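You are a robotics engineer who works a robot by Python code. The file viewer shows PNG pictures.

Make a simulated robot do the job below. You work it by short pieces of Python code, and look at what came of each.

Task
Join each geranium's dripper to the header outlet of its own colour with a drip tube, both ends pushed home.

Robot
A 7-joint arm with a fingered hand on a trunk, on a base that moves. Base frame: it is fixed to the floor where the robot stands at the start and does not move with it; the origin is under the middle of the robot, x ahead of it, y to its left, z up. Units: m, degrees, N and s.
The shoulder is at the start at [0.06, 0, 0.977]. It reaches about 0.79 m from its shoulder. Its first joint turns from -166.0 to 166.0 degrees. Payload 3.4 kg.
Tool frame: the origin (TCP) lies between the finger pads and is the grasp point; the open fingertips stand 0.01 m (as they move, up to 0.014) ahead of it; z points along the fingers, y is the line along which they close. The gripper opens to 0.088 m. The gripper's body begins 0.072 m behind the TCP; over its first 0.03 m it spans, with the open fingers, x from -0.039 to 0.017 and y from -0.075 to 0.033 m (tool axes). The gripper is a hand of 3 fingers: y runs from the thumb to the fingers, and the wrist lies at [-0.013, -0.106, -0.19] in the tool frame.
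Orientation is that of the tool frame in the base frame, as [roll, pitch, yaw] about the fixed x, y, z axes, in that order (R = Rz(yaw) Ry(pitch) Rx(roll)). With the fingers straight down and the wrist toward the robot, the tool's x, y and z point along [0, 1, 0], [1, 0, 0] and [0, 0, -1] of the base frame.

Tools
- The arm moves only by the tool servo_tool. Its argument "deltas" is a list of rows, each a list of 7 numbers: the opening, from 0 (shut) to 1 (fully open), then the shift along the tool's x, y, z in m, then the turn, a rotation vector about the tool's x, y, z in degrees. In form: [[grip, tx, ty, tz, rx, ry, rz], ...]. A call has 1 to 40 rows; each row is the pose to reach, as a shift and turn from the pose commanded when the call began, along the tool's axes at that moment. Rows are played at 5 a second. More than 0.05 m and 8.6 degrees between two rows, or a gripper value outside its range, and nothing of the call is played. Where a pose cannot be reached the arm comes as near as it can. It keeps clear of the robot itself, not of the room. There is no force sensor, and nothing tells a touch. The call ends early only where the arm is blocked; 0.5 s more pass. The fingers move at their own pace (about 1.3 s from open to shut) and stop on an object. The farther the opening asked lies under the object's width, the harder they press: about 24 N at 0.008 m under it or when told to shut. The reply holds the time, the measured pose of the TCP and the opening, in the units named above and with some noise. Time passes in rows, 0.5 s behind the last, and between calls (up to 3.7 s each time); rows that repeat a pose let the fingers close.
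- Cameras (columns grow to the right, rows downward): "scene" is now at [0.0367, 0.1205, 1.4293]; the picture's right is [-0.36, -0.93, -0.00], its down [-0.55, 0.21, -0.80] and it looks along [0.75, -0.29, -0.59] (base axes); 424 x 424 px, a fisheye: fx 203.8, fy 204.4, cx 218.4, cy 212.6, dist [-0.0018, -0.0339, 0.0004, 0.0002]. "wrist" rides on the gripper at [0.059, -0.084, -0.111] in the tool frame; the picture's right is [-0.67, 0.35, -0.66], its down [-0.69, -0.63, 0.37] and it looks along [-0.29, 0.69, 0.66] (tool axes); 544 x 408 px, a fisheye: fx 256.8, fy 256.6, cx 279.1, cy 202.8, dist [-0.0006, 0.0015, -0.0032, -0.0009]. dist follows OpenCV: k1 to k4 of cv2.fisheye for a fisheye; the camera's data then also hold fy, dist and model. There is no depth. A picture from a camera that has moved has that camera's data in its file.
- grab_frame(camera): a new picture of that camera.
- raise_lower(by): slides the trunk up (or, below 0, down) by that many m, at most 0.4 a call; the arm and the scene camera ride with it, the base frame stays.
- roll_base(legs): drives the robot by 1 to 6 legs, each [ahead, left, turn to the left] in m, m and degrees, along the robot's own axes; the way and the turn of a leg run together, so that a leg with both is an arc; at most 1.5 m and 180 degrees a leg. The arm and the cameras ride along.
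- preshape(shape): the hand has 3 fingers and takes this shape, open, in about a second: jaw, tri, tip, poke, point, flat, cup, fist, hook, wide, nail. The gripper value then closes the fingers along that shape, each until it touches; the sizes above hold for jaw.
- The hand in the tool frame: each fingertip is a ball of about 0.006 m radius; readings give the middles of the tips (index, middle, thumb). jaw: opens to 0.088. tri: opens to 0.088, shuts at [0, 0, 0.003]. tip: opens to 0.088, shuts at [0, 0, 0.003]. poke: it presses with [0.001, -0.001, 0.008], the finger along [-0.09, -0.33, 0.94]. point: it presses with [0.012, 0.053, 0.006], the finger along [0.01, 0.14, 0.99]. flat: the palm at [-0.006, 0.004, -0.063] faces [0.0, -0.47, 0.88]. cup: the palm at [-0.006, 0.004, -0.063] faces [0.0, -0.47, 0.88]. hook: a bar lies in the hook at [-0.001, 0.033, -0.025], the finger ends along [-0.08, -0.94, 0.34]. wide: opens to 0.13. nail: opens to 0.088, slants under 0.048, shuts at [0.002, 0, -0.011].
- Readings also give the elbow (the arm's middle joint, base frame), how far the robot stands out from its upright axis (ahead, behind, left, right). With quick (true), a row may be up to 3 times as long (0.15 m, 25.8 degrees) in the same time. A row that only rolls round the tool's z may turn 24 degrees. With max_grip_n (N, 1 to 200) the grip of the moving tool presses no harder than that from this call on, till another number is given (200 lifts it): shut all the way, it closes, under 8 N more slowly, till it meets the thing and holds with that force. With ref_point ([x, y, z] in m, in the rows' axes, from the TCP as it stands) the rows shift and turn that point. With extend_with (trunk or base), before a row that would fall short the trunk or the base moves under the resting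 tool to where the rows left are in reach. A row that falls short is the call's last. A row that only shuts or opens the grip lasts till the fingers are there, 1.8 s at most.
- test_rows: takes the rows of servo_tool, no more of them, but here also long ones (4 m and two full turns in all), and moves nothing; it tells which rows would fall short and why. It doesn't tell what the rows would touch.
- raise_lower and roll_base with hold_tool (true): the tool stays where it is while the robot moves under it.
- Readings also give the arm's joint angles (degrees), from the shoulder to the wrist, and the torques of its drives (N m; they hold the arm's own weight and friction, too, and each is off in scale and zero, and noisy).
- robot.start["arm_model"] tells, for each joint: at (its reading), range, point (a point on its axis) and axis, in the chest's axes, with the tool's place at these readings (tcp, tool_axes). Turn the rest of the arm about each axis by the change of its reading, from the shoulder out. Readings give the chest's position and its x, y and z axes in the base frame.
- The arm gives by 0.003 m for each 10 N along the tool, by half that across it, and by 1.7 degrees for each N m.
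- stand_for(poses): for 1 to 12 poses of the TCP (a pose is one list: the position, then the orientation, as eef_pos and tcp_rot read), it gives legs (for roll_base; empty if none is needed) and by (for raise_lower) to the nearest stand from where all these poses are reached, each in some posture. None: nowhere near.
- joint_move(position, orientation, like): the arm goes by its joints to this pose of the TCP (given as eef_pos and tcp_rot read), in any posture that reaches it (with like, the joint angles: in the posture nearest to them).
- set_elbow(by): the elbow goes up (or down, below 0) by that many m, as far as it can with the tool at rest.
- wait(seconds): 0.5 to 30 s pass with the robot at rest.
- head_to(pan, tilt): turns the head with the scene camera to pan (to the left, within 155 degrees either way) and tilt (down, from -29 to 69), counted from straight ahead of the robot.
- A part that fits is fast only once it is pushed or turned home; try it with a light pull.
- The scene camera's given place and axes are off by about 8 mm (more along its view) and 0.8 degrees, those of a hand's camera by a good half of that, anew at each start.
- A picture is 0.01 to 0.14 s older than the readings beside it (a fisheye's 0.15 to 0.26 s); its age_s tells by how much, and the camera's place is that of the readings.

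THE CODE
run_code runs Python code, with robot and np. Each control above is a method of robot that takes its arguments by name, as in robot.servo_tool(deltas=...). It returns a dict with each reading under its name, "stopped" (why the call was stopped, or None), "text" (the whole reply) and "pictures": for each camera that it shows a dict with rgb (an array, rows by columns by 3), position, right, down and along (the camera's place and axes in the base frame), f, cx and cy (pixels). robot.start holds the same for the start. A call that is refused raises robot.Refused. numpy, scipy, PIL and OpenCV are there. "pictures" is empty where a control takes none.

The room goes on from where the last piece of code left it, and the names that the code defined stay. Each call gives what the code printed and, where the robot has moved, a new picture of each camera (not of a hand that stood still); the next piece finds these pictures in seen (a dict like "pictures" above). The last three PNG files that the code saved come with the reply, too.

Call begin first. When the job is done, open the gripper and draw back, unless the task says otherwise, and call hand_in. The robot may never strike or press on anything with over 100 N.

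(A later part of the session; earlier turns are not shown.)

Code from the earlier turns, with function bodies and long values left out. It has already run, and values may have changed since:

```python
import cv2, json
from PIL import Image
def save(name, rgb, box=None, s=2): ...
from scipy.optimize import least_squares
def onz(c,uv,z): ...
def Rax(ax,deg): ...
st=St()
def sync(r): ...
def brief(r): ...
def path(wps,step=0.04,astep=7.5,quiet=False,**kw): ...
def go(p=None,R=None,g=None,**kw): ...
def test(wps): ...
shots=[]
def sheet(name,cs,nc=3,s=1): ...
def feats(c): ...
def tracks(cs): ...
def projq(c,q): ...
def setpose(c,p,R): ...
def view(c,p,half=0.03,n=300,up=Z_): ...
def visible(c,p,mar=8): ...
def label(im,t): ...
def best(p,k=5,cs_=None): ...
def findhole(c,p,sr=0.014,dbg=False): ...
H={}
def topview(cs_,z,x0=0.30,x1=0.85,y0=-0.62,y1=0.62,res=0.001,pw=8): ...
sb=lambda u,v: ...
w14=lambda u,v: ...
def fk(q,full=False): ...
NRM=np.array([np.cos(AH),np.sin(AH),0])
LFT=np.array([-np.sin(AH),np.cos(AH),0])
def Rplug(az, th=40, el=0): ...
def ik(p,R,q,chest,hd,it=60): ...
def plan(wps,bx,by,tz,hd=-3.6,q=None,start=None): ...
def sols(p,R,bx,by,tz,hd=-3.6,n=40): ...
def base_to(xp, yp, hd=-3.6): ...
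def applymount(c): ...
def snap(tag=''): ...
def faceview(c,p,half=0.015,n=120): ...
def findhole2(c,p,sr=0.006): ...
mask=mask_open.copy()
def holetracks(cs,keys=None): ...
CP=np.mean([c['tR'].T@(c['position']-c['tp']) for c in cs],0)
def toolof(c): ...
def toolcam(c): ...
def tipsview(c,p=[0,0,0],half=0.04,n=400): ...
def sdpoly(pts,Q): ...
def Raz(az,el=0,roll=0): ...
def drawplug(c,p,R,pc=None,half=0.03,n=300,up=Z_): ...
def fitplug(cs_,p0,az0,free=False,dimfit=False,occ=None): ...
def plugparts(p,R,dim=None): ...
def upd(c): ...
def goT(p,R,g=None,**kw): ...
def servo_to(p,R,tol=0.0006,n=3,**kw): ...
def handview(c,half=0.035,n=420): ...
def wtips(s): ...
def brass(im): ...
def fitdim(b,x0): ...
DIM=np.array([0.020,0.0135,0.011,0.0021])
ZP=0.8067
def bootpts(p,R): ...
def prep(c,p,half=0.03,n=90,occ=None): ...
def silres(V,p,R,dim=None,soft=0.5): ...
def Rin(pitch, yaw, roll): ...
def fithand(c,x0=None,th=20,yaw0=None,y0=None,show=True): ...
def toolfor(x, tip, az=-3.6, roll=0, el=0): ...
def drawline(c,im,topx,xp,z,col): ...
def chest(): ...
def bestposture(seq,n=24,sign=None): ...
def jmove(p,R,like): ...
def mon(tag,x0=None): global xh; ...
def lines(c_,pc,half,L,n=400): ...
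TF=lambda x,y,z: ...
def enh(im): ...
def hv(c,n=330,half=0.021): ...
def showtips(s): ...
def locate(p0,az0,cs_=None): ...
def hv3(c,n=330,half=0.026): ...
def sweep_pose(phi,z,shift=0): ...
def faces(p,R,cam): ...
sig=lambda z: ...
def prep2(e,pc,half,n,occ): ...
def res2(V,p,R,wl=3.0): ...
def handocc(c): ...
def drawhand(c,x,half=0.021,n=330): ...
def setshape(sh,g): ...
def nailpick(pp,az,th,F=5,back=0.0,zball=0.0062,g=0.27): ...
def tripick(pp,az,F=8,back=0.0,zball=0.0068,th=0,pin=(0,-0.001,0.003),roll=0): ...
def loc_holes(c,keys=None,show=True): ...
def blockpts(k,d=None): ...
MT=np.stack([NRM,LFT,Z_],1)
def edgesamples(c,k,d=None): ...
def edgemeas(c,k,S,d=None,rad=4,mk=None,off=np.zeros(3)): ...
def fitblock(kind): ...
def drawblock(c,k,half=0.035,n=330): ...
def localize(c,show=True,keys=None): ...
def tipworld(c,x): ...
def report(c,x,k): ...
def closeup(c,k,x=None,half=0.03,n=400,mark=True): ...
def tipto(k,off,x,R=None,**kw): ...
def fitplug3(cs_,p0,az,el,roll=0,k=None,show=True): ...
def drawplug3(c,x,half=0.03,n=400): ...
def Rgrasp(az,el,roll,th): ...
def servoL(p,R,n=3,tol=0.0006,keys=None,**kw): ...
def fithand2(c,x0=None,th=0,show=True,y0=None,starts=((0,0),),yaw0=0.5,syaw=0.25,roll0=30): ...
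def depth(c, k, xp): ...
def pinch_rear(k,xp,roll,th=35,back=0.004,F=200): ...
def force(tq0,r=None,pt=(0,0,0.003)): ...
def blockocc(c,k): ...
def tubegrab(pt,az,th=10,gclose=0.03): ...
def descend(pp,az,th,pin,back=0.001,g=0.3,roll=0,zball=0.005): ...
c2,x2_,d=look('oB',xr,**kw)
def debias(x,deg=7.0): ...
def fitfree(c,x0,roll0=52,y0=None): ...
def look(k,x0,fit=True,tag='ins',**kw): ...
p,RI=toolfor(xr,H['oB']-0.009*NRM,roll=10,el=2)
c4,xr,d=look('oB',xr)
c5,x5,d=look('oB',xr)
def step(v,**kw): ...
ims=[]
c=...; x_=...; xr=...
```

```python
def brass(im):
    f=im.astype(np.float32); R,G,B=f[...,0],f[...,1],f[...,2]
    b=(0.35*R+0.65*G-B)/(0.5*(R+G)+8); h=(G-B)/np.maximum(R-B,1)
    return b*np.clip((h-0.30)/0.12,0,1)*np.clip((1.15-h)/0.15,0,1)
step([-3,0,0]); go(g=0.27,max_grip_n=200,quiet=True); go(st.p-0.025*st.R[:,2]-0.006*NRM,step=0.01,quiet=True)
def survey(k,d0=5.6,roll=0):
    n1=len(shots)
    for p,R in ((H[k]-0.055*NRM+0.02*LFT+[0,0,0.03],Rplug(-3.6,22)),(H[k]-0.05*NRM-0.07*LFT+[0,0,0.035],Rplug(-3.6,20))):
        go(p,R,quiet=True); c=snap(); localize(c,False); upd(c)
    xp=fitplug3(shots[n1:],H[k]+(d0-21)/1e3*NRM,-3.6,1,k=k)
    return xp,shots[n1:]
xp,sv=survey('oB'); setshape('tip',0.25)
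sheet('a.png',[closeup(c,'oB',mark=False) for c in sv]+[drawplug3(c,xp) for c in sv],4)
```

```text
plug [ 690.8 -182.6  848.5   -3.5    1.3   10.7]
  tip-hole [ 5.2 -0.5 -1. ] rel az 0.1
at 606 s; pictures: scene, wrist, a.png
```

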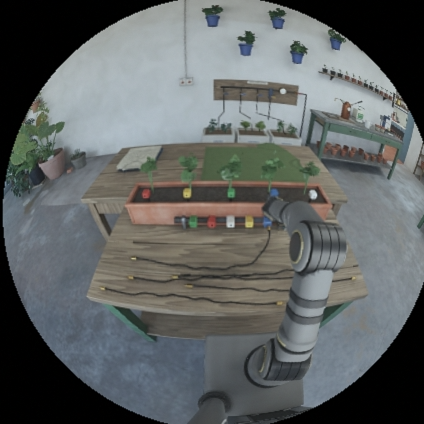

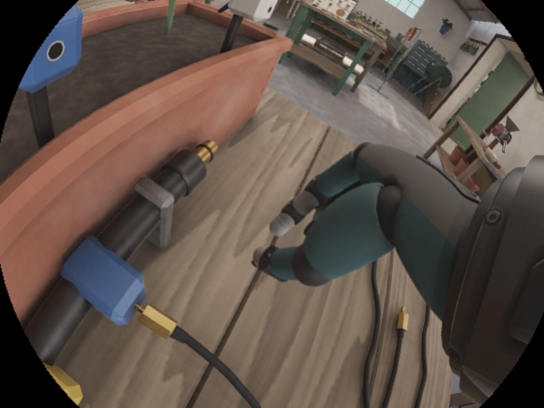

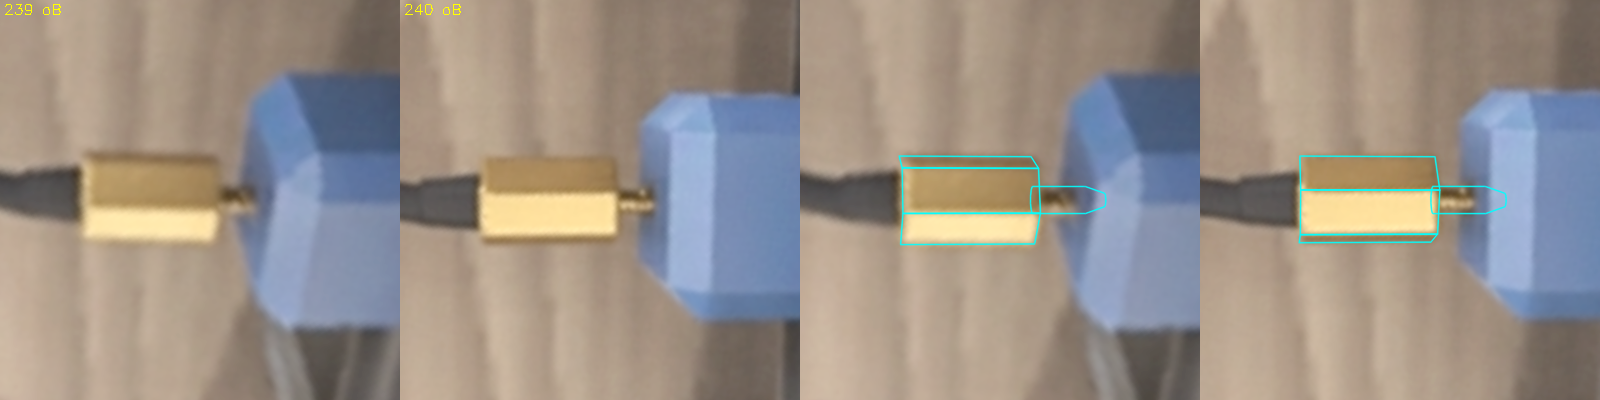

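```python
def pinch_rear(k,xp,roll,th=65,back=0.0045):
    pp=xp[:3]/1e3; ap=Raz(*xp[3:])[:,0]; Rg=Rgrasp(-3.6,0,roll,th)
    pg=pp-back*ap-Rg@np.array([0.0003,-0.0007,0.0025]); upv=Rgrasp(-3.6,0,roll,0)[:,2]*-1
    go(pg+0.035*upv-0.01*NRM,Rg,quiet=True); servoL(pg+0.014*upv,Rg,n=1); s0=servoL(pg,Rg,n=3,step=0.005,tol=0.0008)
    go(g=0.16,quiet=True); st.tq0=st.last['joint torques']
    path([(st.p,st.R,0.0)]*2,max_grip_n=8,quiet=True); a=snap('grip'); showtips(a)
    assert np.linalg.norm(a['tips'][0]-a['tips'][2])>0.017
    path([(st.p,st.R,0.0)]*2,max_grip_n=200,quiet=True); a=snap('grip'); localize(a,False); showtips(a); print('F',force(st.tq0)[0].round(1))
    st.pa=toolof(a)[0]
    return s0,a
def seatfit(c,k,roll):
    occ=np.minimum(handocc(c) if c['w']<0.015 else mask,blockocc(c,k))
    V=prep(c,H[k]-0.012*NRM,0.022,70,occ)
    # hide the part of the barb that is inside the block
    def f(y):
        R=Raz(-3.6+y[1],0,roll); p=H[k]+MT@np.array([0,y[2],-0.8])/1e3+(y[0]-21)/1e3*R[:,0]
        return np.r_[silres(V,p,R,np.r_[DIM[:2],max(0.011-y[0]/1e3,0.0031),DIM[3]],0.5),y[1]/10,y[2]/0.5]
    ds=np.arange(0,13.1,1); d0=ds[np.argmin([(f([d,0,0])**2).sum() for d in ds])]
    return least_squares(f,[d0,0,0],max_nfev=10).x
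def pstep(k,v,roll,**kw):
    step(v,**kw); c=snap('push'); localize(c,False); F=force(st.tq0)[0]; s=seatfit(c,k,roll); T_=c['tips']*1e3
    print(c['id'],v,'depth,yaw',s[:2].round(1),'moved',((toolof(c)[0]-st.pa)@MT*1e3).round(1),'F',F.round(1),T_[[0,2]].round(1).tolist())
    ims.append(closeup(c,k,n=300,mark=False)); assert T_[0,1]-T_[2,1]>14,'pinch lost'
    return F,s
s0,a=pinch_rear('oB',xp,xp[5]+30); ims=[closeup(s0,'oB',n=300),closeup(a,'oB',n=300)]
for i in range(4):
    F,s=pstep('oB',[2,0,0],xp[5])
    if F[0]>12: break
sheet('a.png',ims,3)
```

```text
servo err [ 1.2  0.2 -0.4] [ 0.1  -0.29  0.07]
  servo err [-0.2  0.2  1.3] [ 0.09  0.34 -0.02]
  servo err [ 0.6  0.  -0.2] [ 0.09 -0.23  0.08]
grip w 0.0153 tool [[1.1, 9.7, 1.4], [-7.1, -2.6, -49.1], [1.5, -9.7, 1.8]] wz [41.5, 59.9, 54.4]
grip w 0.0111 tool [[1.3, 8.5, 2.7], [-7.3, -1.8, -50.7], [0.4, -9.2, 1.5]] wz [42.8, 60.5, 54.1]
F [ 1.  -0.1 -0.6]
246 [2, 0, 0] depth,yaw [ 4.4 -1.1] moved [ 0.2 -0.1  0.1] F [ 2.7 -0.8 -0.5] [[1.3, 8.5, 2.7], [0.4, -9.2, 1.5]]
247 [2, 0, 0] depth,yaw [ 4.3 -0.9] moved [ 0.7 -0.3  0.3] F [ 6.5 -0.9 -0.4] [[1.3, 8.5, 2.7], [0.4, -9.2, 1.5]]
248 [2, 0, 0] depth,yaw [ 4.3 -1. ] moved [ 1.1 -0.1  0.4] F [ 9.6  0.4 -0.2] [[1.3, 8.5, 2.7], [0.4, -9.2, 1.5]]
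249 [2, 0, 0] depth,yaw [ 4.3 -1.5] moved [1.6 0.  0.5] F [13.   1.   0.2] [[1.3, 8.5, 2.7], [-1.2, -9.7, 1.1]]
at 620 s; pictures: scene, wrist, a.png
```

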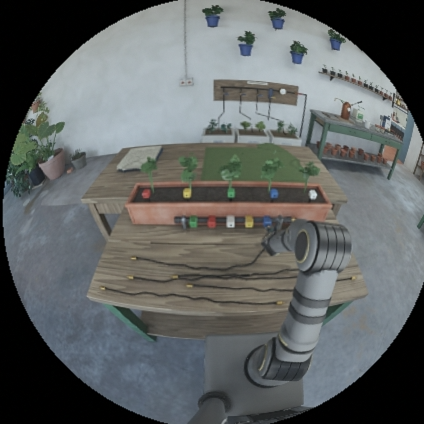

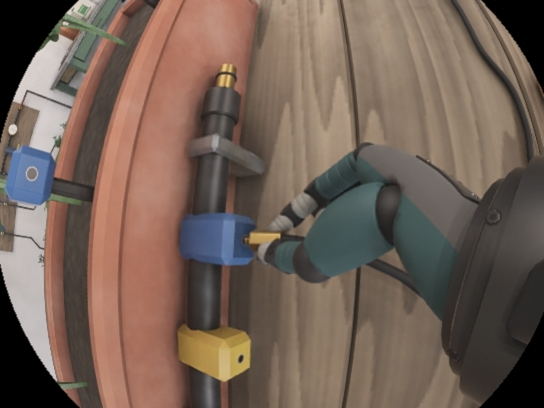

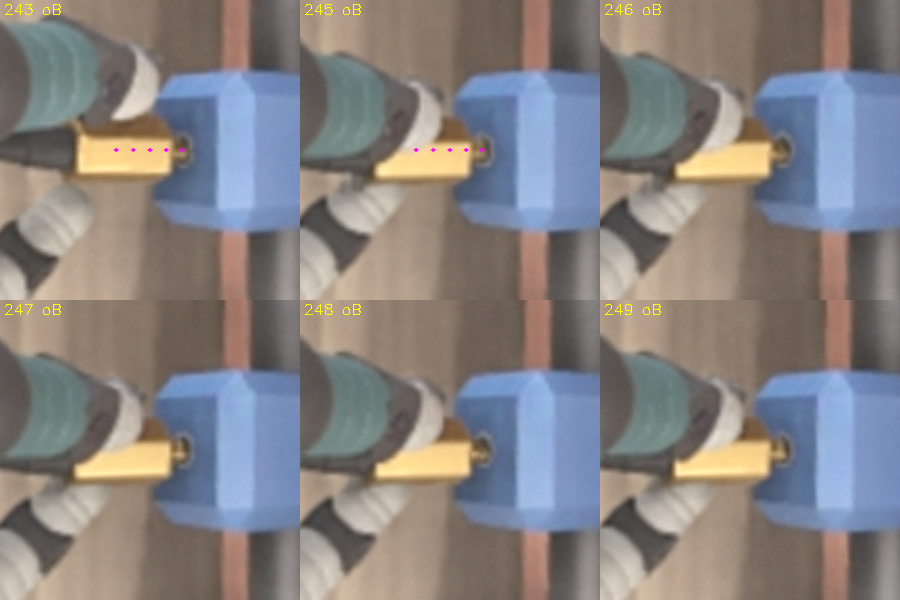

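```python
ims=[]
for v in ([2,0,0],[0,2,0],[0,-4,0],[0,2,0],[0,0,2],[0,0,-4],[0,0,2],[2,0,0],[2,0,0]):
    F,s=pstep('oB',v,xp[5])
    if F[0]>28 or s[0]>9 or (toolof(shots[-1])[0]-st.pa)@NRM>0.009: break
sheet('a.png',ims,5)
```

```text
250 [2, 0, 0] depth,yaw [ 4.3 -1.5] moved [2.1 0.  0.6] F [16.6  0.8 -0. ] [[1.3, 8.5, 2.7], [-1.2, -9.7, 1.1]]
251 [0, 2, 0] depth,yaw [ 4.1 -1.6] moved [2.5 0.8 0.7] F [17.7  0.9 -0.7] [[0.4, 10.0, 2.4], [-0.5, -7.7, 0.7]]
252 [0, -4, 0] depth,yaw [ 4.2 -0.6] moved [ 2.6 -0.1  0.5] F [16.4 -3.7 -2.2] [[0.5, 8.8, 2.1], [-0.3, -9.0, 0.6]]
253 [0, 2, 0] depth,yaw [ 4.7 -0.6] moved [2.5 0.4 0.6] F [15.5 -0.5  0.1] [[0.5, 8.8, 2.1], [-0.3, -9.0, 0.6]]
254 [0, 0, 2] depth,yaw [6.3 1.5] moved [ 3.1 -0.1  1.9] F [14.8 -0.2  1.6] [[0.5, 8.8, 2.1], [1.1, -8.7, 0.8]]
255 [0, 0, -4] depth,yaw [ 5.4 -0.2] moved [3.1 0.6 0.1] F [16.1 -2.2 -4.7] [[0.5, 8.8, 2.1], [1.1, -8.7, 0.8]]
256 [0, 0, 2] depth,yaw [ 5.8 -0.5] moved [3.3 0.6 0.5] F [15.9 -1.3 -1.3] [[0.5, 8.8, 2.1], [1.1, -8.7, 0.8]]
257 [2, 0, 0] depth,yaw [ 6.2 -0.4] moved [4.1 0.5 0.8] F [19.1 -1.2 -0.9] [[0.5, 8.8, 2.1], [1.1, -8.7, 0.8]]
258 [2, 0, 0] depth,yaw [ 6.1 -0.8] moved [6.3 0.1 1.1] F [17.4  0.  -2.6] [[0.5, 8.8, 2.1], [-1.4, -8.5, 1.0]]
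at 630 s; pictures: scene, wrist, a.png
```

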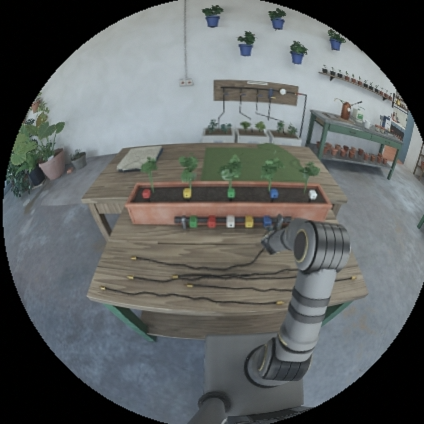

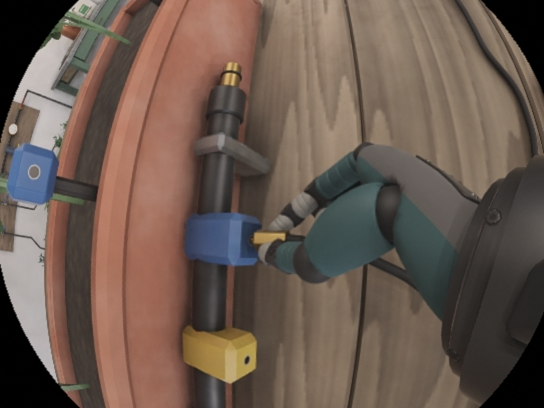

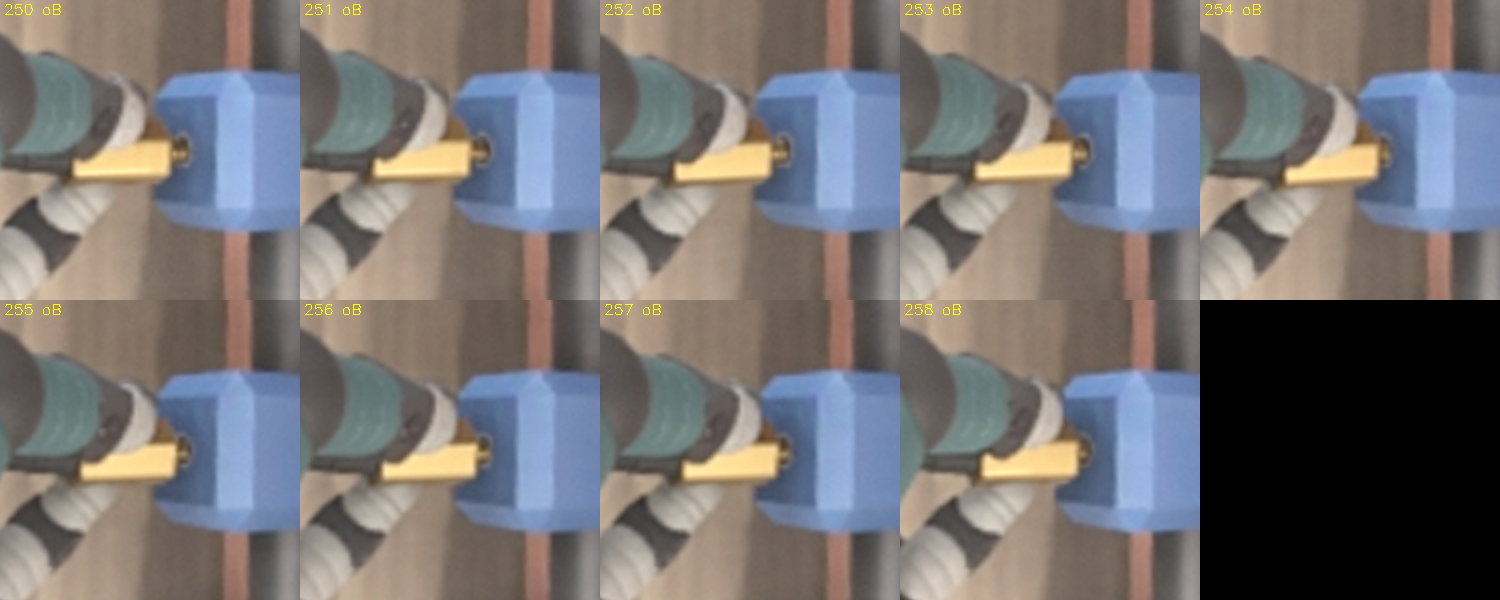

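```python
def wiggle(amp=2.5,adv=0.5,cycles=1):
    p0=st.p.copy(); W=[]; pat=[(0,1),(0,-1),(0,0),(1,0),(-1,0),(0,0)]*cycles
    for i,(a_,b_) in enumerate(pat):
        W+=[(p0+MT@np.array([adv*(i+1)/len(pat),a_*amp,b_*amp])/1e3,st.R,st.g)]*2
    path(W,quiet=True)
ims=[]
for i in range(5):
    F=force(st.tq0)[0]
    wiggle(2.5,float(np.clip((17-F[0])*0.4,-0.5,1.5))); F,s=pstep('oB',[0,0,0],xp[5])
    if (toolof(shots[-1])[0]-st.pa)@NRM>0.0115: break
sheet('a.png',ims,5)
```

```text
259 [0, 0, 0] depth,yaw [6.7 0.1] moved [ 7.  -0.1  1.3] F [14.7  0.4 -1.3] [[0.5, 8.8, 2.1], [-1.4, -8.5, 1.0]]
260 [0, 0, 0] depth,yaw [7.7 0.7] moved [7.7 0.1 1.4] F [16.6 -1.5 -1.7] [[0.5, 8.8, 2.1], [-0.2, -8.9, 1.7]]
261 [0, 0, 0] depth,yaw [ 9.2 -0.4] moved [8.9 0.6 1.1] F [13.2 -1.8 -1. ] [[0.5, 8.8, 2.1], [0.4, -10.2, 1.2]]
262 [0, 0, 0] depth,yaw [9.7 0.5] moved [10.1  0.   1.3] F [12.4 -1.2 -0.9] [[0.5, 8.8, 2.1], [0.0, -9.6, 0.8]]
263 [0, 0, 0] depth,yaw [10.4  0.3] moved [11.2  0.1  1.2] F [15.6 -1.5 -1.9] [[0.8, 8.2, 1.9], [-0.7, -9.4, 0.8]]
at 647 s; pictures: scene, wrist, a.png
```

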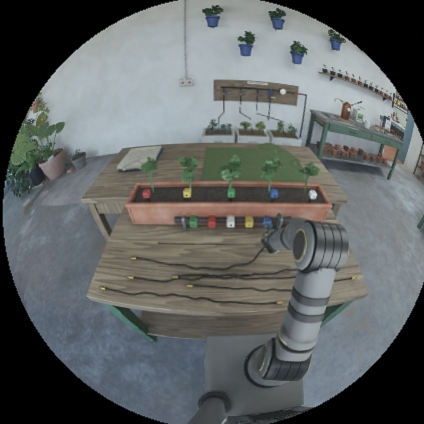

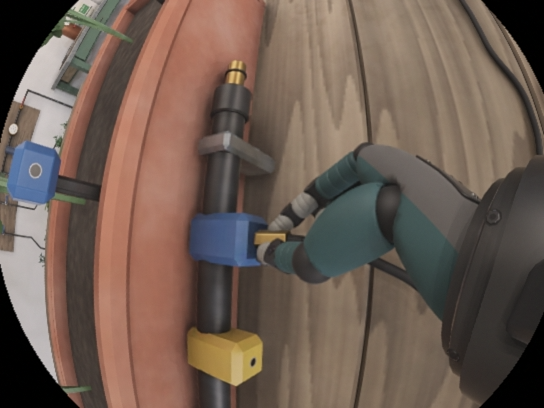

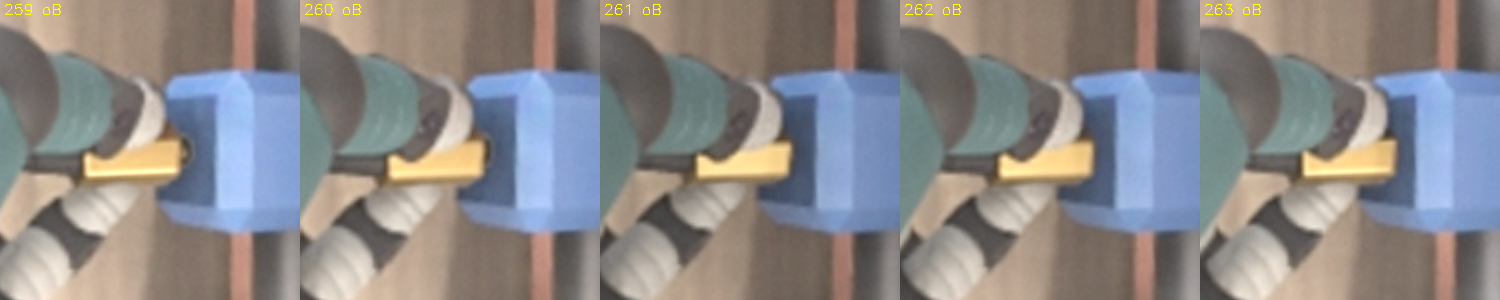

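```python
ims=[]
for i in range(2):
    wiggle(2.5,0.5); F,s=pstep('oB',[0,0,0],xp[5])
def release():
    F=force(st.tq0)[0]; step([-max(F[0],0)*0.5,0,0]); go(g=0.27,max_grip_n=200,quiet=True)
    upv=np.cross(st.R[:,1],NRM); upv*=np.sign(upv[2]); go(st.p+0.025*upv-0.012*NRM,step=0.01,quiet=True)
release()
xp,sv=survey('oB',11)
sheet('a.png',[closeup(c,'oB',mark=False,half=0.022) for c in sv],2)
```

```text
264 [0, 0, 0] depth,yaw [10.9  0.5] moved [11.5  0.1  1.3] F [15.8 -1.5 -1.9] [[0.8, 8.2, 1.9], [-0.1, -10.4, 1.6]]
265 [0, 0, 0] depth,yaw [11.1  0.9] moved [11.6  0.4  1.4] F [15.7 -1.7 -1.9] [[2.2, 8.0, 2.2], [-0.1, -10.4, 1.6]]
plug [ 695.9 -182.6  848.9   -4.9   -1.3    9.9]
  tip-hole [10.3 -0.6 -1.6] rel az -1.3
at 661 s; pictures: scene, wrist, a.png
```

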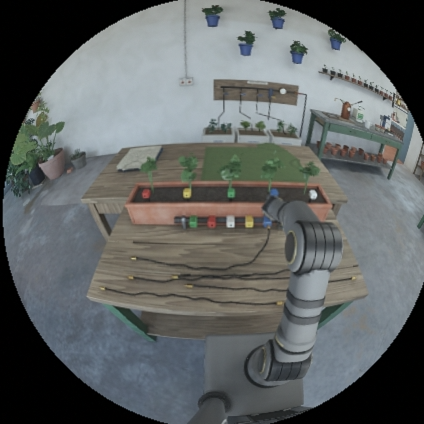

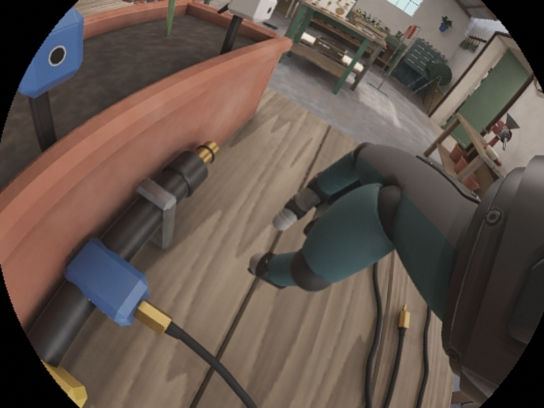

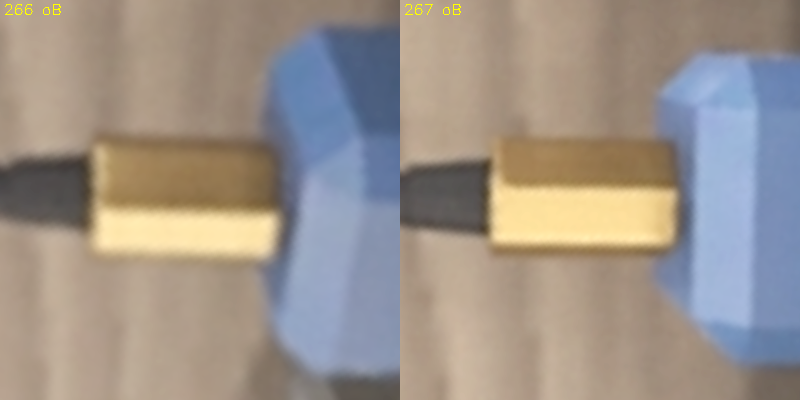

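```python
def edgeon(k,lat=-0.055,th=10,dz=0.02):
    R=Rplug(-3.6,th); p=H[k]+lat*LFT+[0,0,dz]; p=p-NRM*((p+R@CP-H[k])@NRM)
    go(p-st.dp,R,quiet=True); c=snap('edge'); localize(c,False); upd(c); print('cam ax mm',((c['position']-H[k])@NRM*1e3).round(1),'dist',np.linalg.norm(c['position']-H[k]).round(3))
    f=[robot.grab_frame(camera='wrist')['pictures']['wrist']['rgb'] for i in range(2)]
    im,topx,_=view(c,H[k]-0.006*NRM,0.02,500,up=np.cross(NRM,H[k]-c['position'])); 
    for s_ in (0,-0.020):
        a=topx(H[k]+s_*NRM); cv2.line(im,(int(a[0]),0),(int(a[0]),60),(255,0,255),1); cv2.line(im,(int(a[0]),440),(int(a[0]),500),(255,0,255),1)
    return c,label(enh(im),k)
c,im=edgeon('oB'); Image.fromarray(im).save('a.png'); print(seatfit(c,'oB',10))
```

```text
cam ax mm -0.3 dist 0.141
[10.489  -0.764  -0.0959]
at 662 s; pictures: scene, wrist, a.png
```

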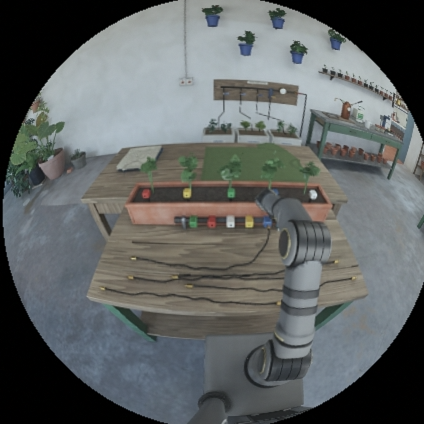

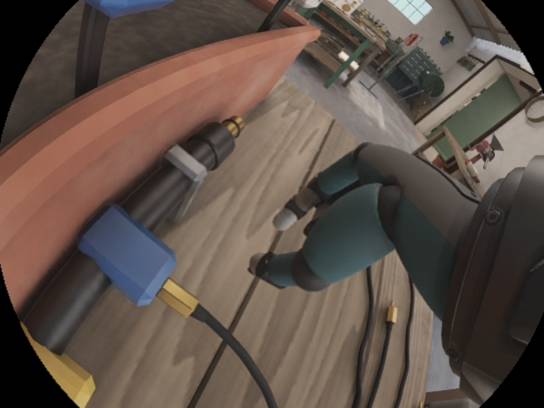

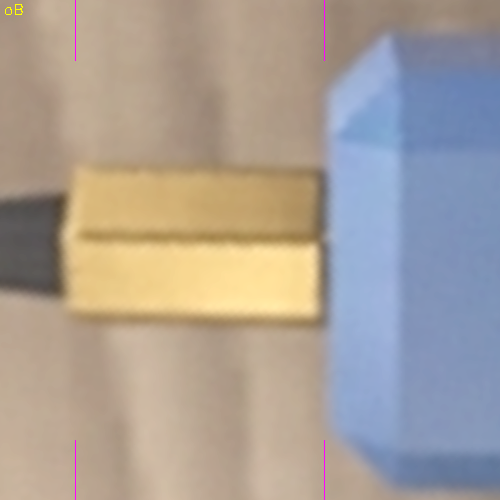

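```python
go(st.p+[0,0,0.05]-0.04*NRM,quiet=True); go([0.56,-0.08,1.02],Rplug(-3.6,15))
r=base_to(0.122,-0.03); print(r['stands out'],r['stopped'])
r=robot.raise_lower(by=float(r['trunk travel left (down, up)'][1])-0.002); sync(r); print(r['chest position'],r['trunk travel left (down, up)'])
sc=robot.grab_frame(camera='scene')['pictures']['scene']; save('a.png',sc['rgb'],(90,180,400,340),4)
```

```text
t 664.7 pos [ 0.5595 -0.0804  1.0187] rpy [180.0, -15.2, -3.6] w 0.0255 err mm [-0.5 -0.4 -1.3] deg [-0.  -0.2 -0. ] q [-4.2, 6.9, 18.6, 99.4, 137.7, -80.6, -51.9] stop None
base [0.1227, -0.0368, -3.3] table frame 0.12476857069682766 -0.02902298685991364 None chest [0.1218, -0.0367, 0.9979]
[0.509, 0.26, 0.278, 0.281] None
[0.1212, -0.0366, 1.1154] [-0.588, 0.002]
at 668 s; pictures: scene, wrist, a.png
```

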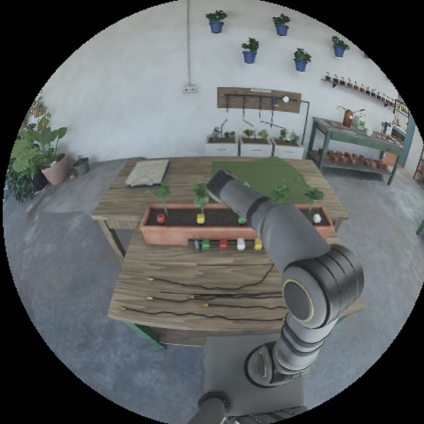

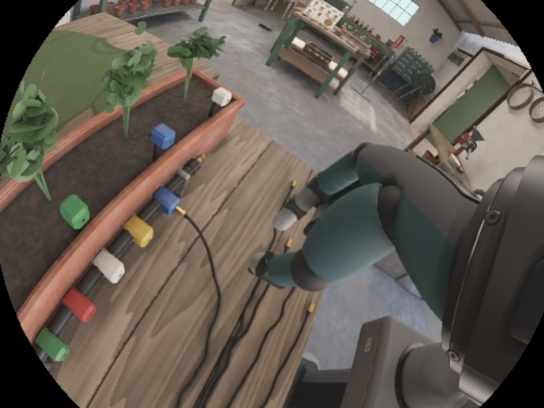

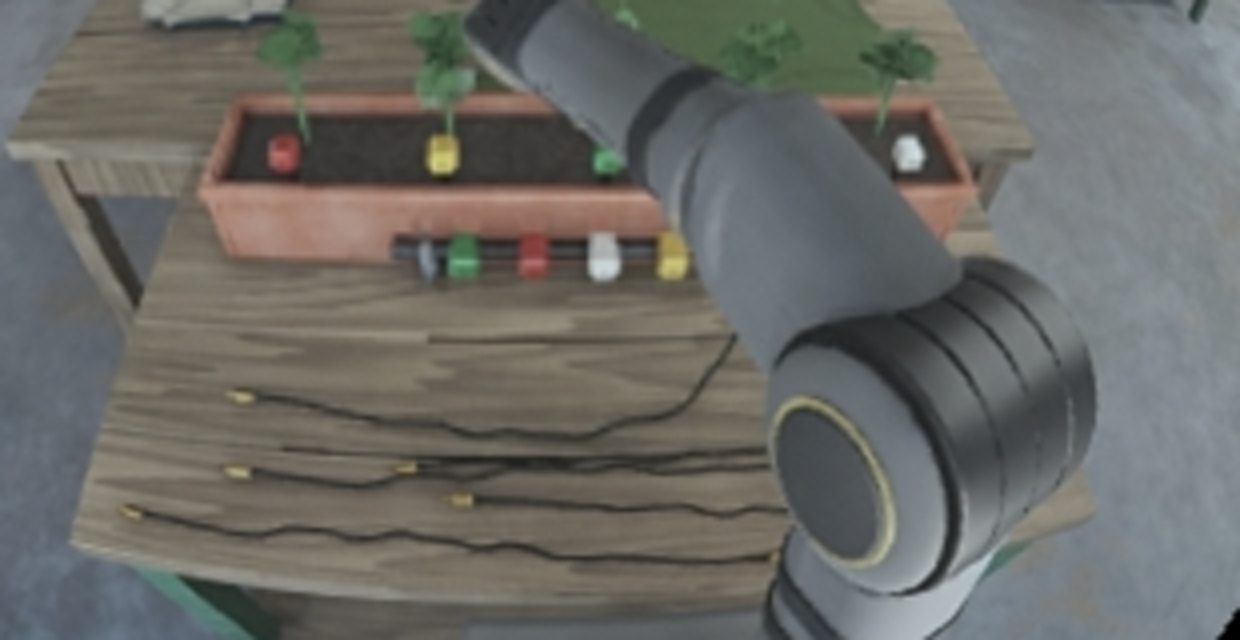

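```python
pl=onz(sc,(90+241.5/4-.5,180+397.5/4-.5),ZP); print(pl)
xn=np.array([2.2,-2.2,-6.5,3,0,52.])
pA=np.array([0.56,0.12,1.08]); RA=Rplug(30,12)
seq=[(pA,RA),(pl+[0,0,-0.01],Rgrasp(80,0,10,12)),([0.62,0.2,0.87],Rgrasp(45,0,10,8)),([0.64,-0.05,0.93],Rgrasp(10,0,5,5)),toolfor(xn,H['dB']+0.006*NRM)]
o=bestposture(seq,30)
for sg in (1,-1):
  for s_,mg,qs in [t for t in o if t[2][0][5]*sg>0][:1]: print(round(s_),round(mg),np.round(qs))
```

```text
[0.5965 0.3895 0.8067]
30 39 [[-42.   7.   0. 109. -43.  66. 122.]
 [-46.  71.  13.  60. -54.  35. 100.]
 [-36.  45.   4.  92. -47.  41. 119.]
 [-18.  33.  -6. 100. -39.  49. 119.]
 [ -1.  58.  -9.  51. -32.  69.  99.]]
26 32 [[-20.   8.  24. 109. 134. -68. -56.]
 [-38.  74.  28.  60. 109. -42. -75.]
 [-22.  48.  23.  92. 118. -49. -53.]
 [ -1.  34.  15. 100. 128. -55. -54.]
 [  7.  59.  10.  51. 132. -73. -76.]]
at 668 s; pictures: none, as the robot has not moved
```

```python
setshape('nail',0.25)
L=[(pA,RA),(pl+[-0.008,-0.04,0.06],Rgrasp(80,0,0,12)),(pl+[0,0,-0.01],Rgrasp(80,0,10,12))]
rr=test(L+seq[2:])
def pick(pl,az,th=12,roll=10,F=8,zball=0.0072,back=0.002,g=0.22):
    go(np.r_[pl[:2],ZP]-0.04*Raz(az)[:,0]+[0,0,0.05],Rgrasp(az,0,0,th),g,quiet=True); c0=snap('look')
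    pp,azp=locate(pl,az,[c0])
    assert np.linalg.norm((pp-pl)[:2])<0.03
    s0=descend(pp,azp,th,[0.002,0,-0.0115],back=back,g=g,roll=roll,zball=zball); seq=[s0]
    path([(st.p,st.R,0.0)]*3,max_grip_n=F,quiet=True); a=snap('grip'); showtips(a); seq.append(a)
    for dz in (0.004,0.02):
        go(st.p+[0,0,dz],step=0.005,quiet=True); b=snap('lift'); showtips(b); seq.append(b)
    sheet('a.png',[drawplug(c0,pp,Raz(azp),n=330)]+[hv(s) for s in seq],5)
    assert b['w']>0.003,'missed'
    xa=fitfree(a,[2.2,-2.2,-8.5,th,0,52]); xb=fitfree(b,xa)
    return xb,azp
if 'every row' in rr['text']:
    go(pA,RA); xr,azp=pick(pl,80)
```

```text
every row is in reach
fingertips at the last pose, as now bent (base frame): [[0.739, -0.225, 0.975], [0.729, -0.205, 1.003], [0.74, -0.192, 0.976]]
t 673.0 pos [0.56   0.1198 1.0817] rpy [179.8, -12.1, 30.2] w 0.0214 err mm [ 0.  -0.2  1.7] deg [-0.1 -0.2  0.2] q [-14.5, 8.1, 29.2, 108.7, 133.4, -68.1, -56.2] stop None
plug [591.1 384.8 806.7  87.9]
  servo err [-0.1  0.8  1.7] [-0.03 -0.14 -0.12] read [-0.6  2.7  2.1]
  servo err [-0.2  0.3  0.8] [-0.04  0.38  0.42] read [-0.6  0.5 -0.6]
down w 0.0193 tool [[1.8, 14.7, -10.6], [-7.1, -3.3, -38.9], [0.6, -16.4, -12.1]] wz [4.8, 33.2, 11.2]
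   lag [ 0.8 -2.3  0.9] F [-1.3 -0.4 -4.9]
grip w 0.0088 tool [[3.2, 9.2, -10.5], [-6.5, -3.2, -49.0], [2.3, -10.6, -12.2]] wz [5.3, 42.4, 10.0]
lift w 0.008 tool [[3.9, 9.3, -10.7], [-7.3, -2.0, -46.6], [1.7, -12.5, -11.5]] wz [8.0, 42.2, 12.1]
lift w 0.008 tool [[3.9, 9.3, -10.7], [-7.3, -2.0, -46.6], [1.7, -12.5, -11.5]] wz [28.3, 62.4, 32.3]
  274 c [ 5.8 -0.7 -8.2] pitch,yaw,roll [ 8.3  3.2 52.4]
  276 c [ 5.6 -1.6 -7.6] pitch,yaw,roll [ 6.9  6.9 53.3]
at 687 s; pictures: scene, wrist, a.png
```

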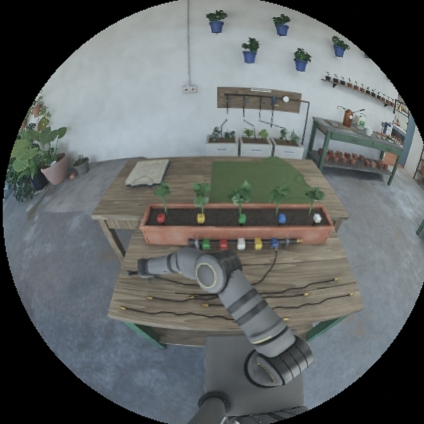

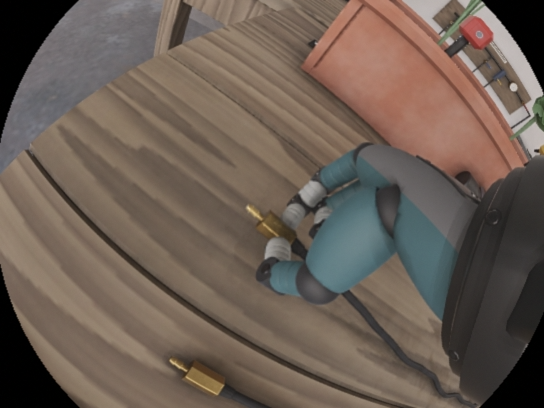

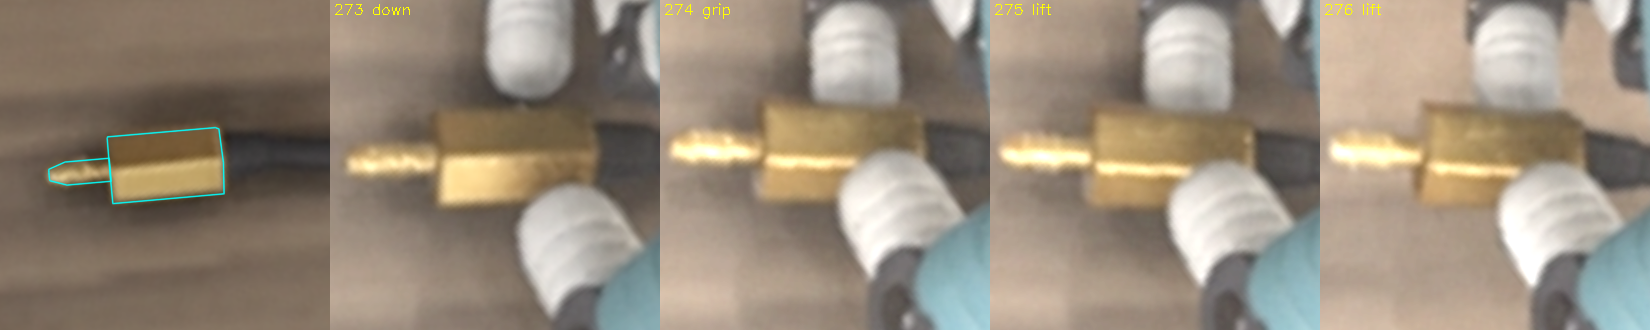

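```python
ims=[]
def carry(L,step=0.012,astep=3):
    global xr
    for p,R in L:
        go(p,R,step=step,astep=astep,quiet=True); s=snap('carry'); ims.append(hv(s)); print('w',s['w'],(s['tips'][[0,2]]*1e3).round(1).tolist(),end='')
        if s['w']<0.0025: print(' LOST'); return False
        xr=fitfree(s,xr)
    return True
ok=carry([([0.61,0.28,0.84],Rgrasp(65,0,10,8)),([0.635,0.12,0.87],Rgrasp(35,0,8,6)),([0.65,-0.05,0.92],Rgrasp(10,0,5,5)),([0.67,-0.19,0.955],Rgrasp(-3.6,0,5,5))])
sheet('a.png',ims,4)
```

```text
w 0.0087 [[3.9, 9.3, -10.7], [3.3, -12.8, -11.5]]  277 c [ 6.7 -1.7 -9.3] pitch,yaw,roll [-7.8  5.  49. ]
w 0.0081 [[3.9, 9.3, -10.7], [2.5, -11.6, -11.3]]  278 c [  5.   -1.2 -21. ] pitch,yaw,roll [69.7 17.2 67.4]
w 0.0071 [[3.0, 9.3, -9.9], [1.0, -12.8, -10.5]]  279 c [  2.9  -1.8 -24. ] pitch,yaw,roll [74.4  4.5 46.5]
w 0.0071 [[3.0, 9.3, -9.9], [1.0, -12.8, -10.5]]  280 c [  3.6  -1.8 -25.4] pitch,yaw,roll [80.2  9.1 46.7]
at 705 s; pictures: scene, wrist, a.png
```

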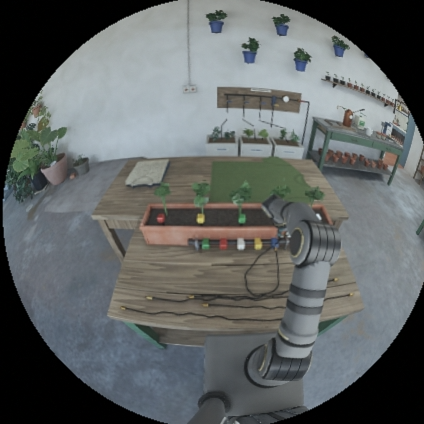

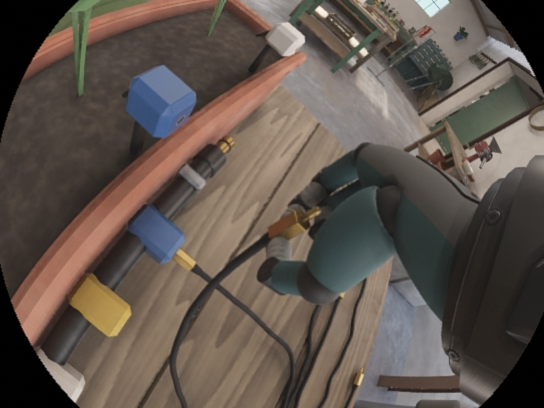

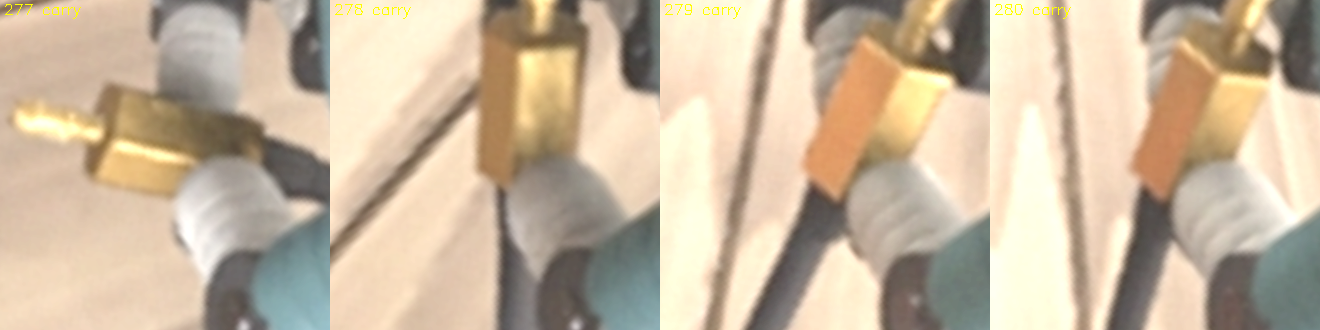

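```python
ims=[]
for p,R in [([0.64,-0.05,0.93],Rgrasp(10,0,5,5)),([0.62,0.12,0.88],Rgrasp(35,0,8,6)),([0.60,0.27,0.85],Rgrasp(65,0,10,8)),([0.585,0.34,0.83],Rgrasp(80,0,10,8))]:
    go(p,R,step=0.015,astep=4,quiet=True); s=snap('back'); ims.append(hv(s,330,0.04)); print(s['w'])
    if s['w']<0.0025: break
sheet('a.png',ims,4)
```

```text
0.0074
0.0074
0.0077
0.0074
at 717 s; pictures: scene, wrist, a.png
```

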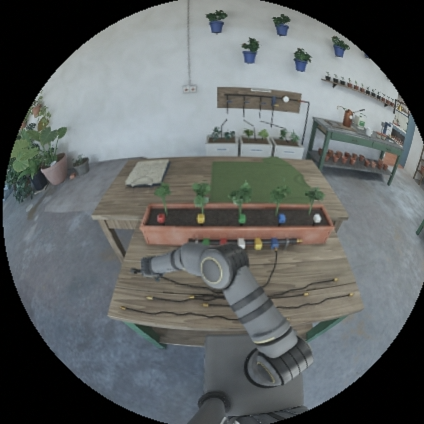

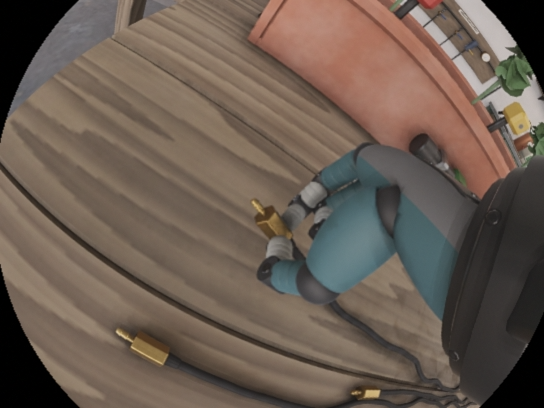

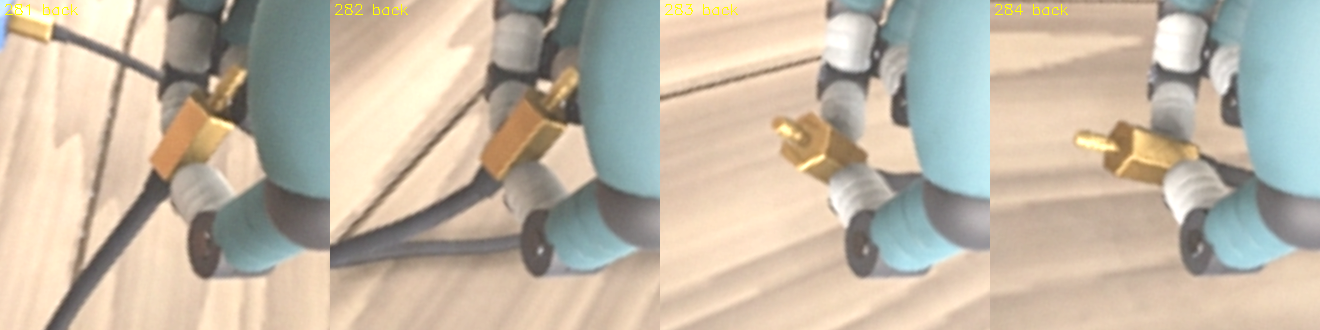

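```python
import inspect
from PIL import Image
sc=robot.grab_frame(camera='scene')['pictures']['scene']
Image.fromarray(sc['rgb']).resize((1060,1060),Image.LANCZOS).save('s.png')
c=snap('now'); Image.fromarray(c['rgb']).resize((1088,816),Image.LANCZOS).save('w.png')
print(st.last['text']); print(xr)
```

```text
t: 717.8
eef_pos: [0.5844, 0.3402, 0.8303]
tcp_rot: [-169.7, -7.9, 78.8]
width: 0.0074
shape: nail
fingertips: [[0.0015, 0.0088, -0.0094], [-0.0071, -0.0015, -0.0464], [0.0017, -0.0109, -0.0115]]
joint angles: [-28.5, 62.7, 32.6, 77.9, 104.5, -44.0, -72.7]
joint torques: [-0.07, -12.62, 2.81, -3.24, -0.21, 0.12, -0.03]
elbow: [0.3941, 0.0834, 1.208]
trunk travel left (down, up): [-0.588, 0.002]
robot x, y, heading: [0.1227, -0.0368, -3.3]
stands out: [0.493, 0.26, 0.47, 0.281]
chest position: [0.1208, -0.0358, 1.1166]
chest axes: [[0.9986, -0.0537, 0.0001], [0.0537, 0.9986, -0.0012], [-0.0001, 0.0012, 1.0]]
head pan, tilt: [-0.1, 42.0]
[  3.5967  -1.7517 -25.4077  80.2165   9.0752  46.6973]
at 718 s; pictures: scene, wrist, s.png, w.png
```

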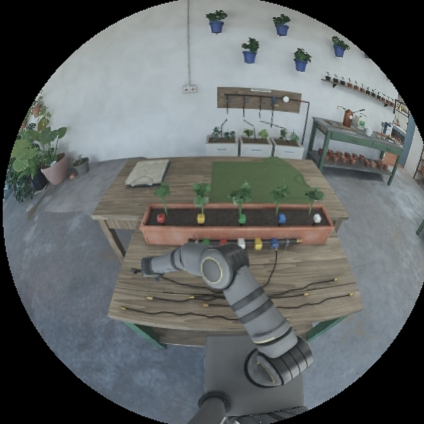

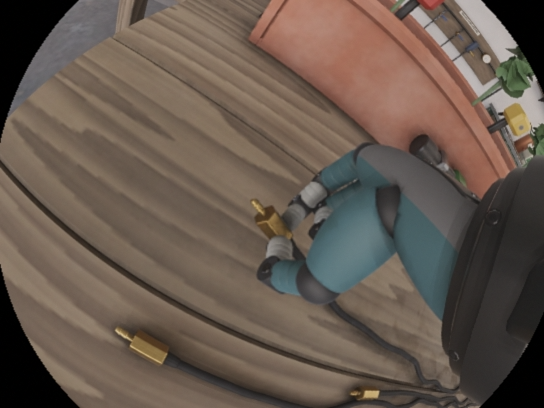

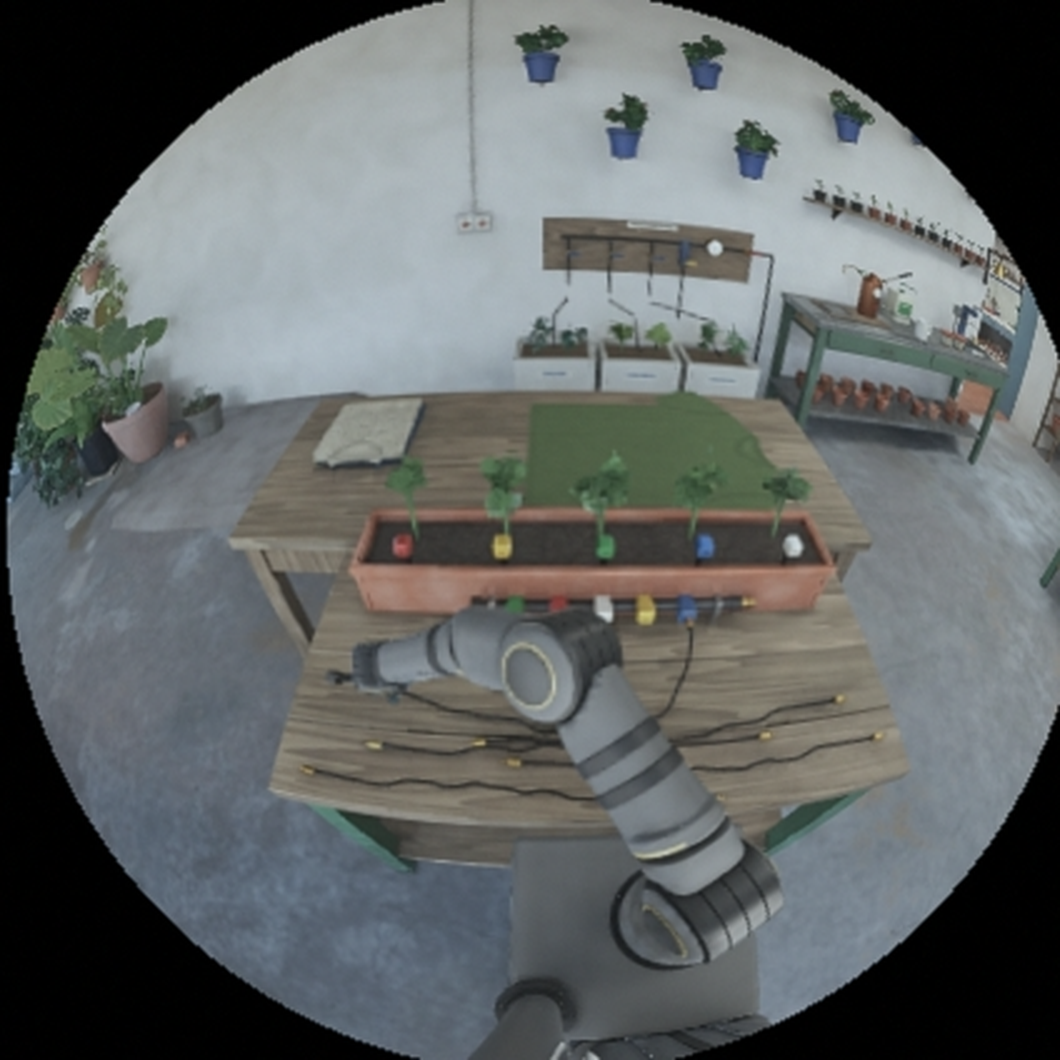

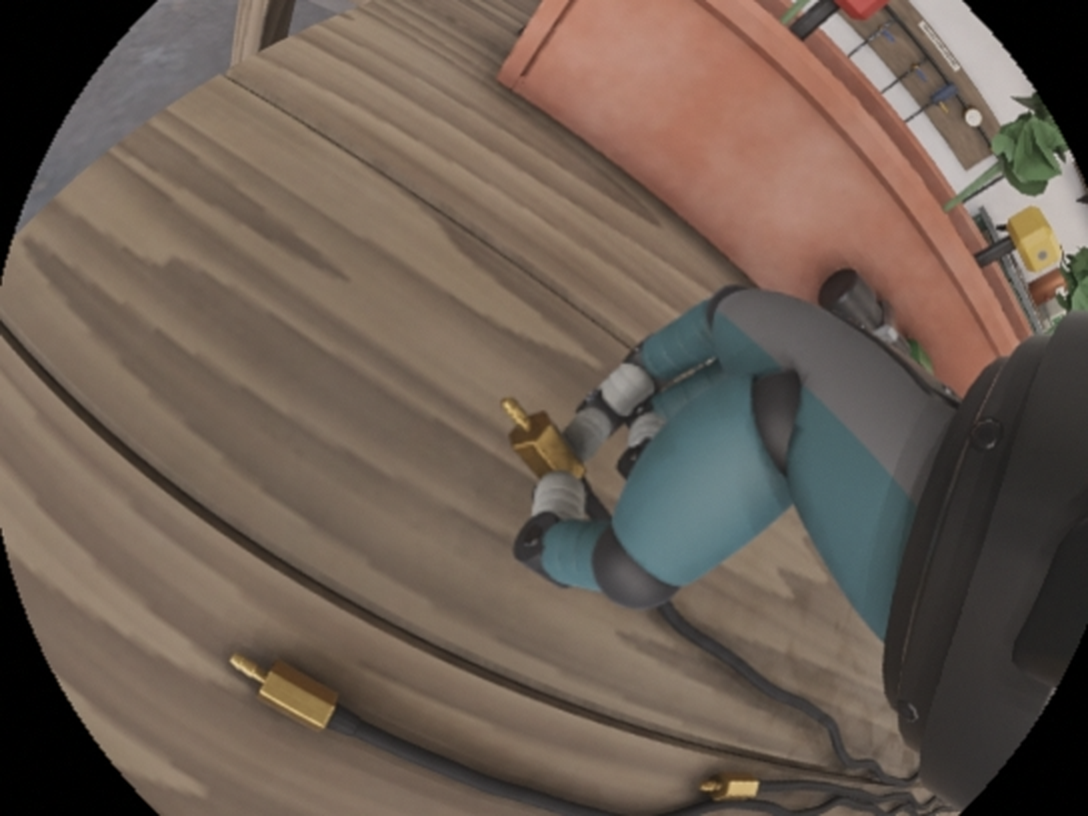

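```python
import time
def scn(name='s.png',box=(90,170,380,350),s=4):
    sc=robot.grab_frame(camera='scene')['pictures']['scene']
    im=Image.fromarray(sc['rgb']).crop(box); im.resize((im.width*s,im.height*s),Image.LANCZOS).save(name); return sc
ims=[]
go([0.585,0.34,0.803],Rgrasp(80,0,10,8),step=0.006,quiet=True); s=snap('low'); showtips(s); ims.append(hv(s))
xr=fitfree(s,[5.6,-2,-8,12,0,52])
for p,az in (((0.60,0.32),60),((0.625,0.29),40),((0.645,0.25),20)):
    go([p[0],p[1],0.803],Rgrasp(az,0,10,8),step=0.01,astep=4,quiet=True); s=snap('low'); showtips(s); ims.append(hv(s))
sheet('a.png',ims,4); sc=scn(); brief(st.last)
```

```text
low w 0.0083 tool [[3.1, 9.0, -10.7], [-7.1, -1.5, -46.4], [1.9, -12.5, -11.8]] wz [12.4, 47.6, 17.1]
  286 c [ 8.6 -1.7 -7.4] pitch,yaw,roll [-6.9 -5.2 54. ]
low w 0.0083 tool [[3.1, 9.0, -10.7], [-7.1, -1.5, -46.4], [1.9, -12.5, -11.8]] wz [12.6, 47.9, 17.3]
low w 0.0082 tool [[3.1, 9.0, -10.7], [-7.1, -1.5, -46.4], [1.9, -12.5, -11.8]] wz [13.5, 48.7, 18.1]
low w 0.0082 tool [[3.1, 9.0, -10.7], [-7.1, -1.5, -46.4], [1.9, -12.5, -11.8]] wz [12.5, 47.7, 17.1]
t 725.9 pos [0.6465 0.249  0.8033] rpy [-169.9, -7.8, 18.6] w 0.0082 err mm [ 1.5 -1.   0.3] deg [-0.   0.1 -0. ] q [-29.7, 75.8, 28.2, 53.9, 118.9, -69.7, -40.2] stop None
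at 726 s; pictures: scene, wrist, a.png, s.png
```

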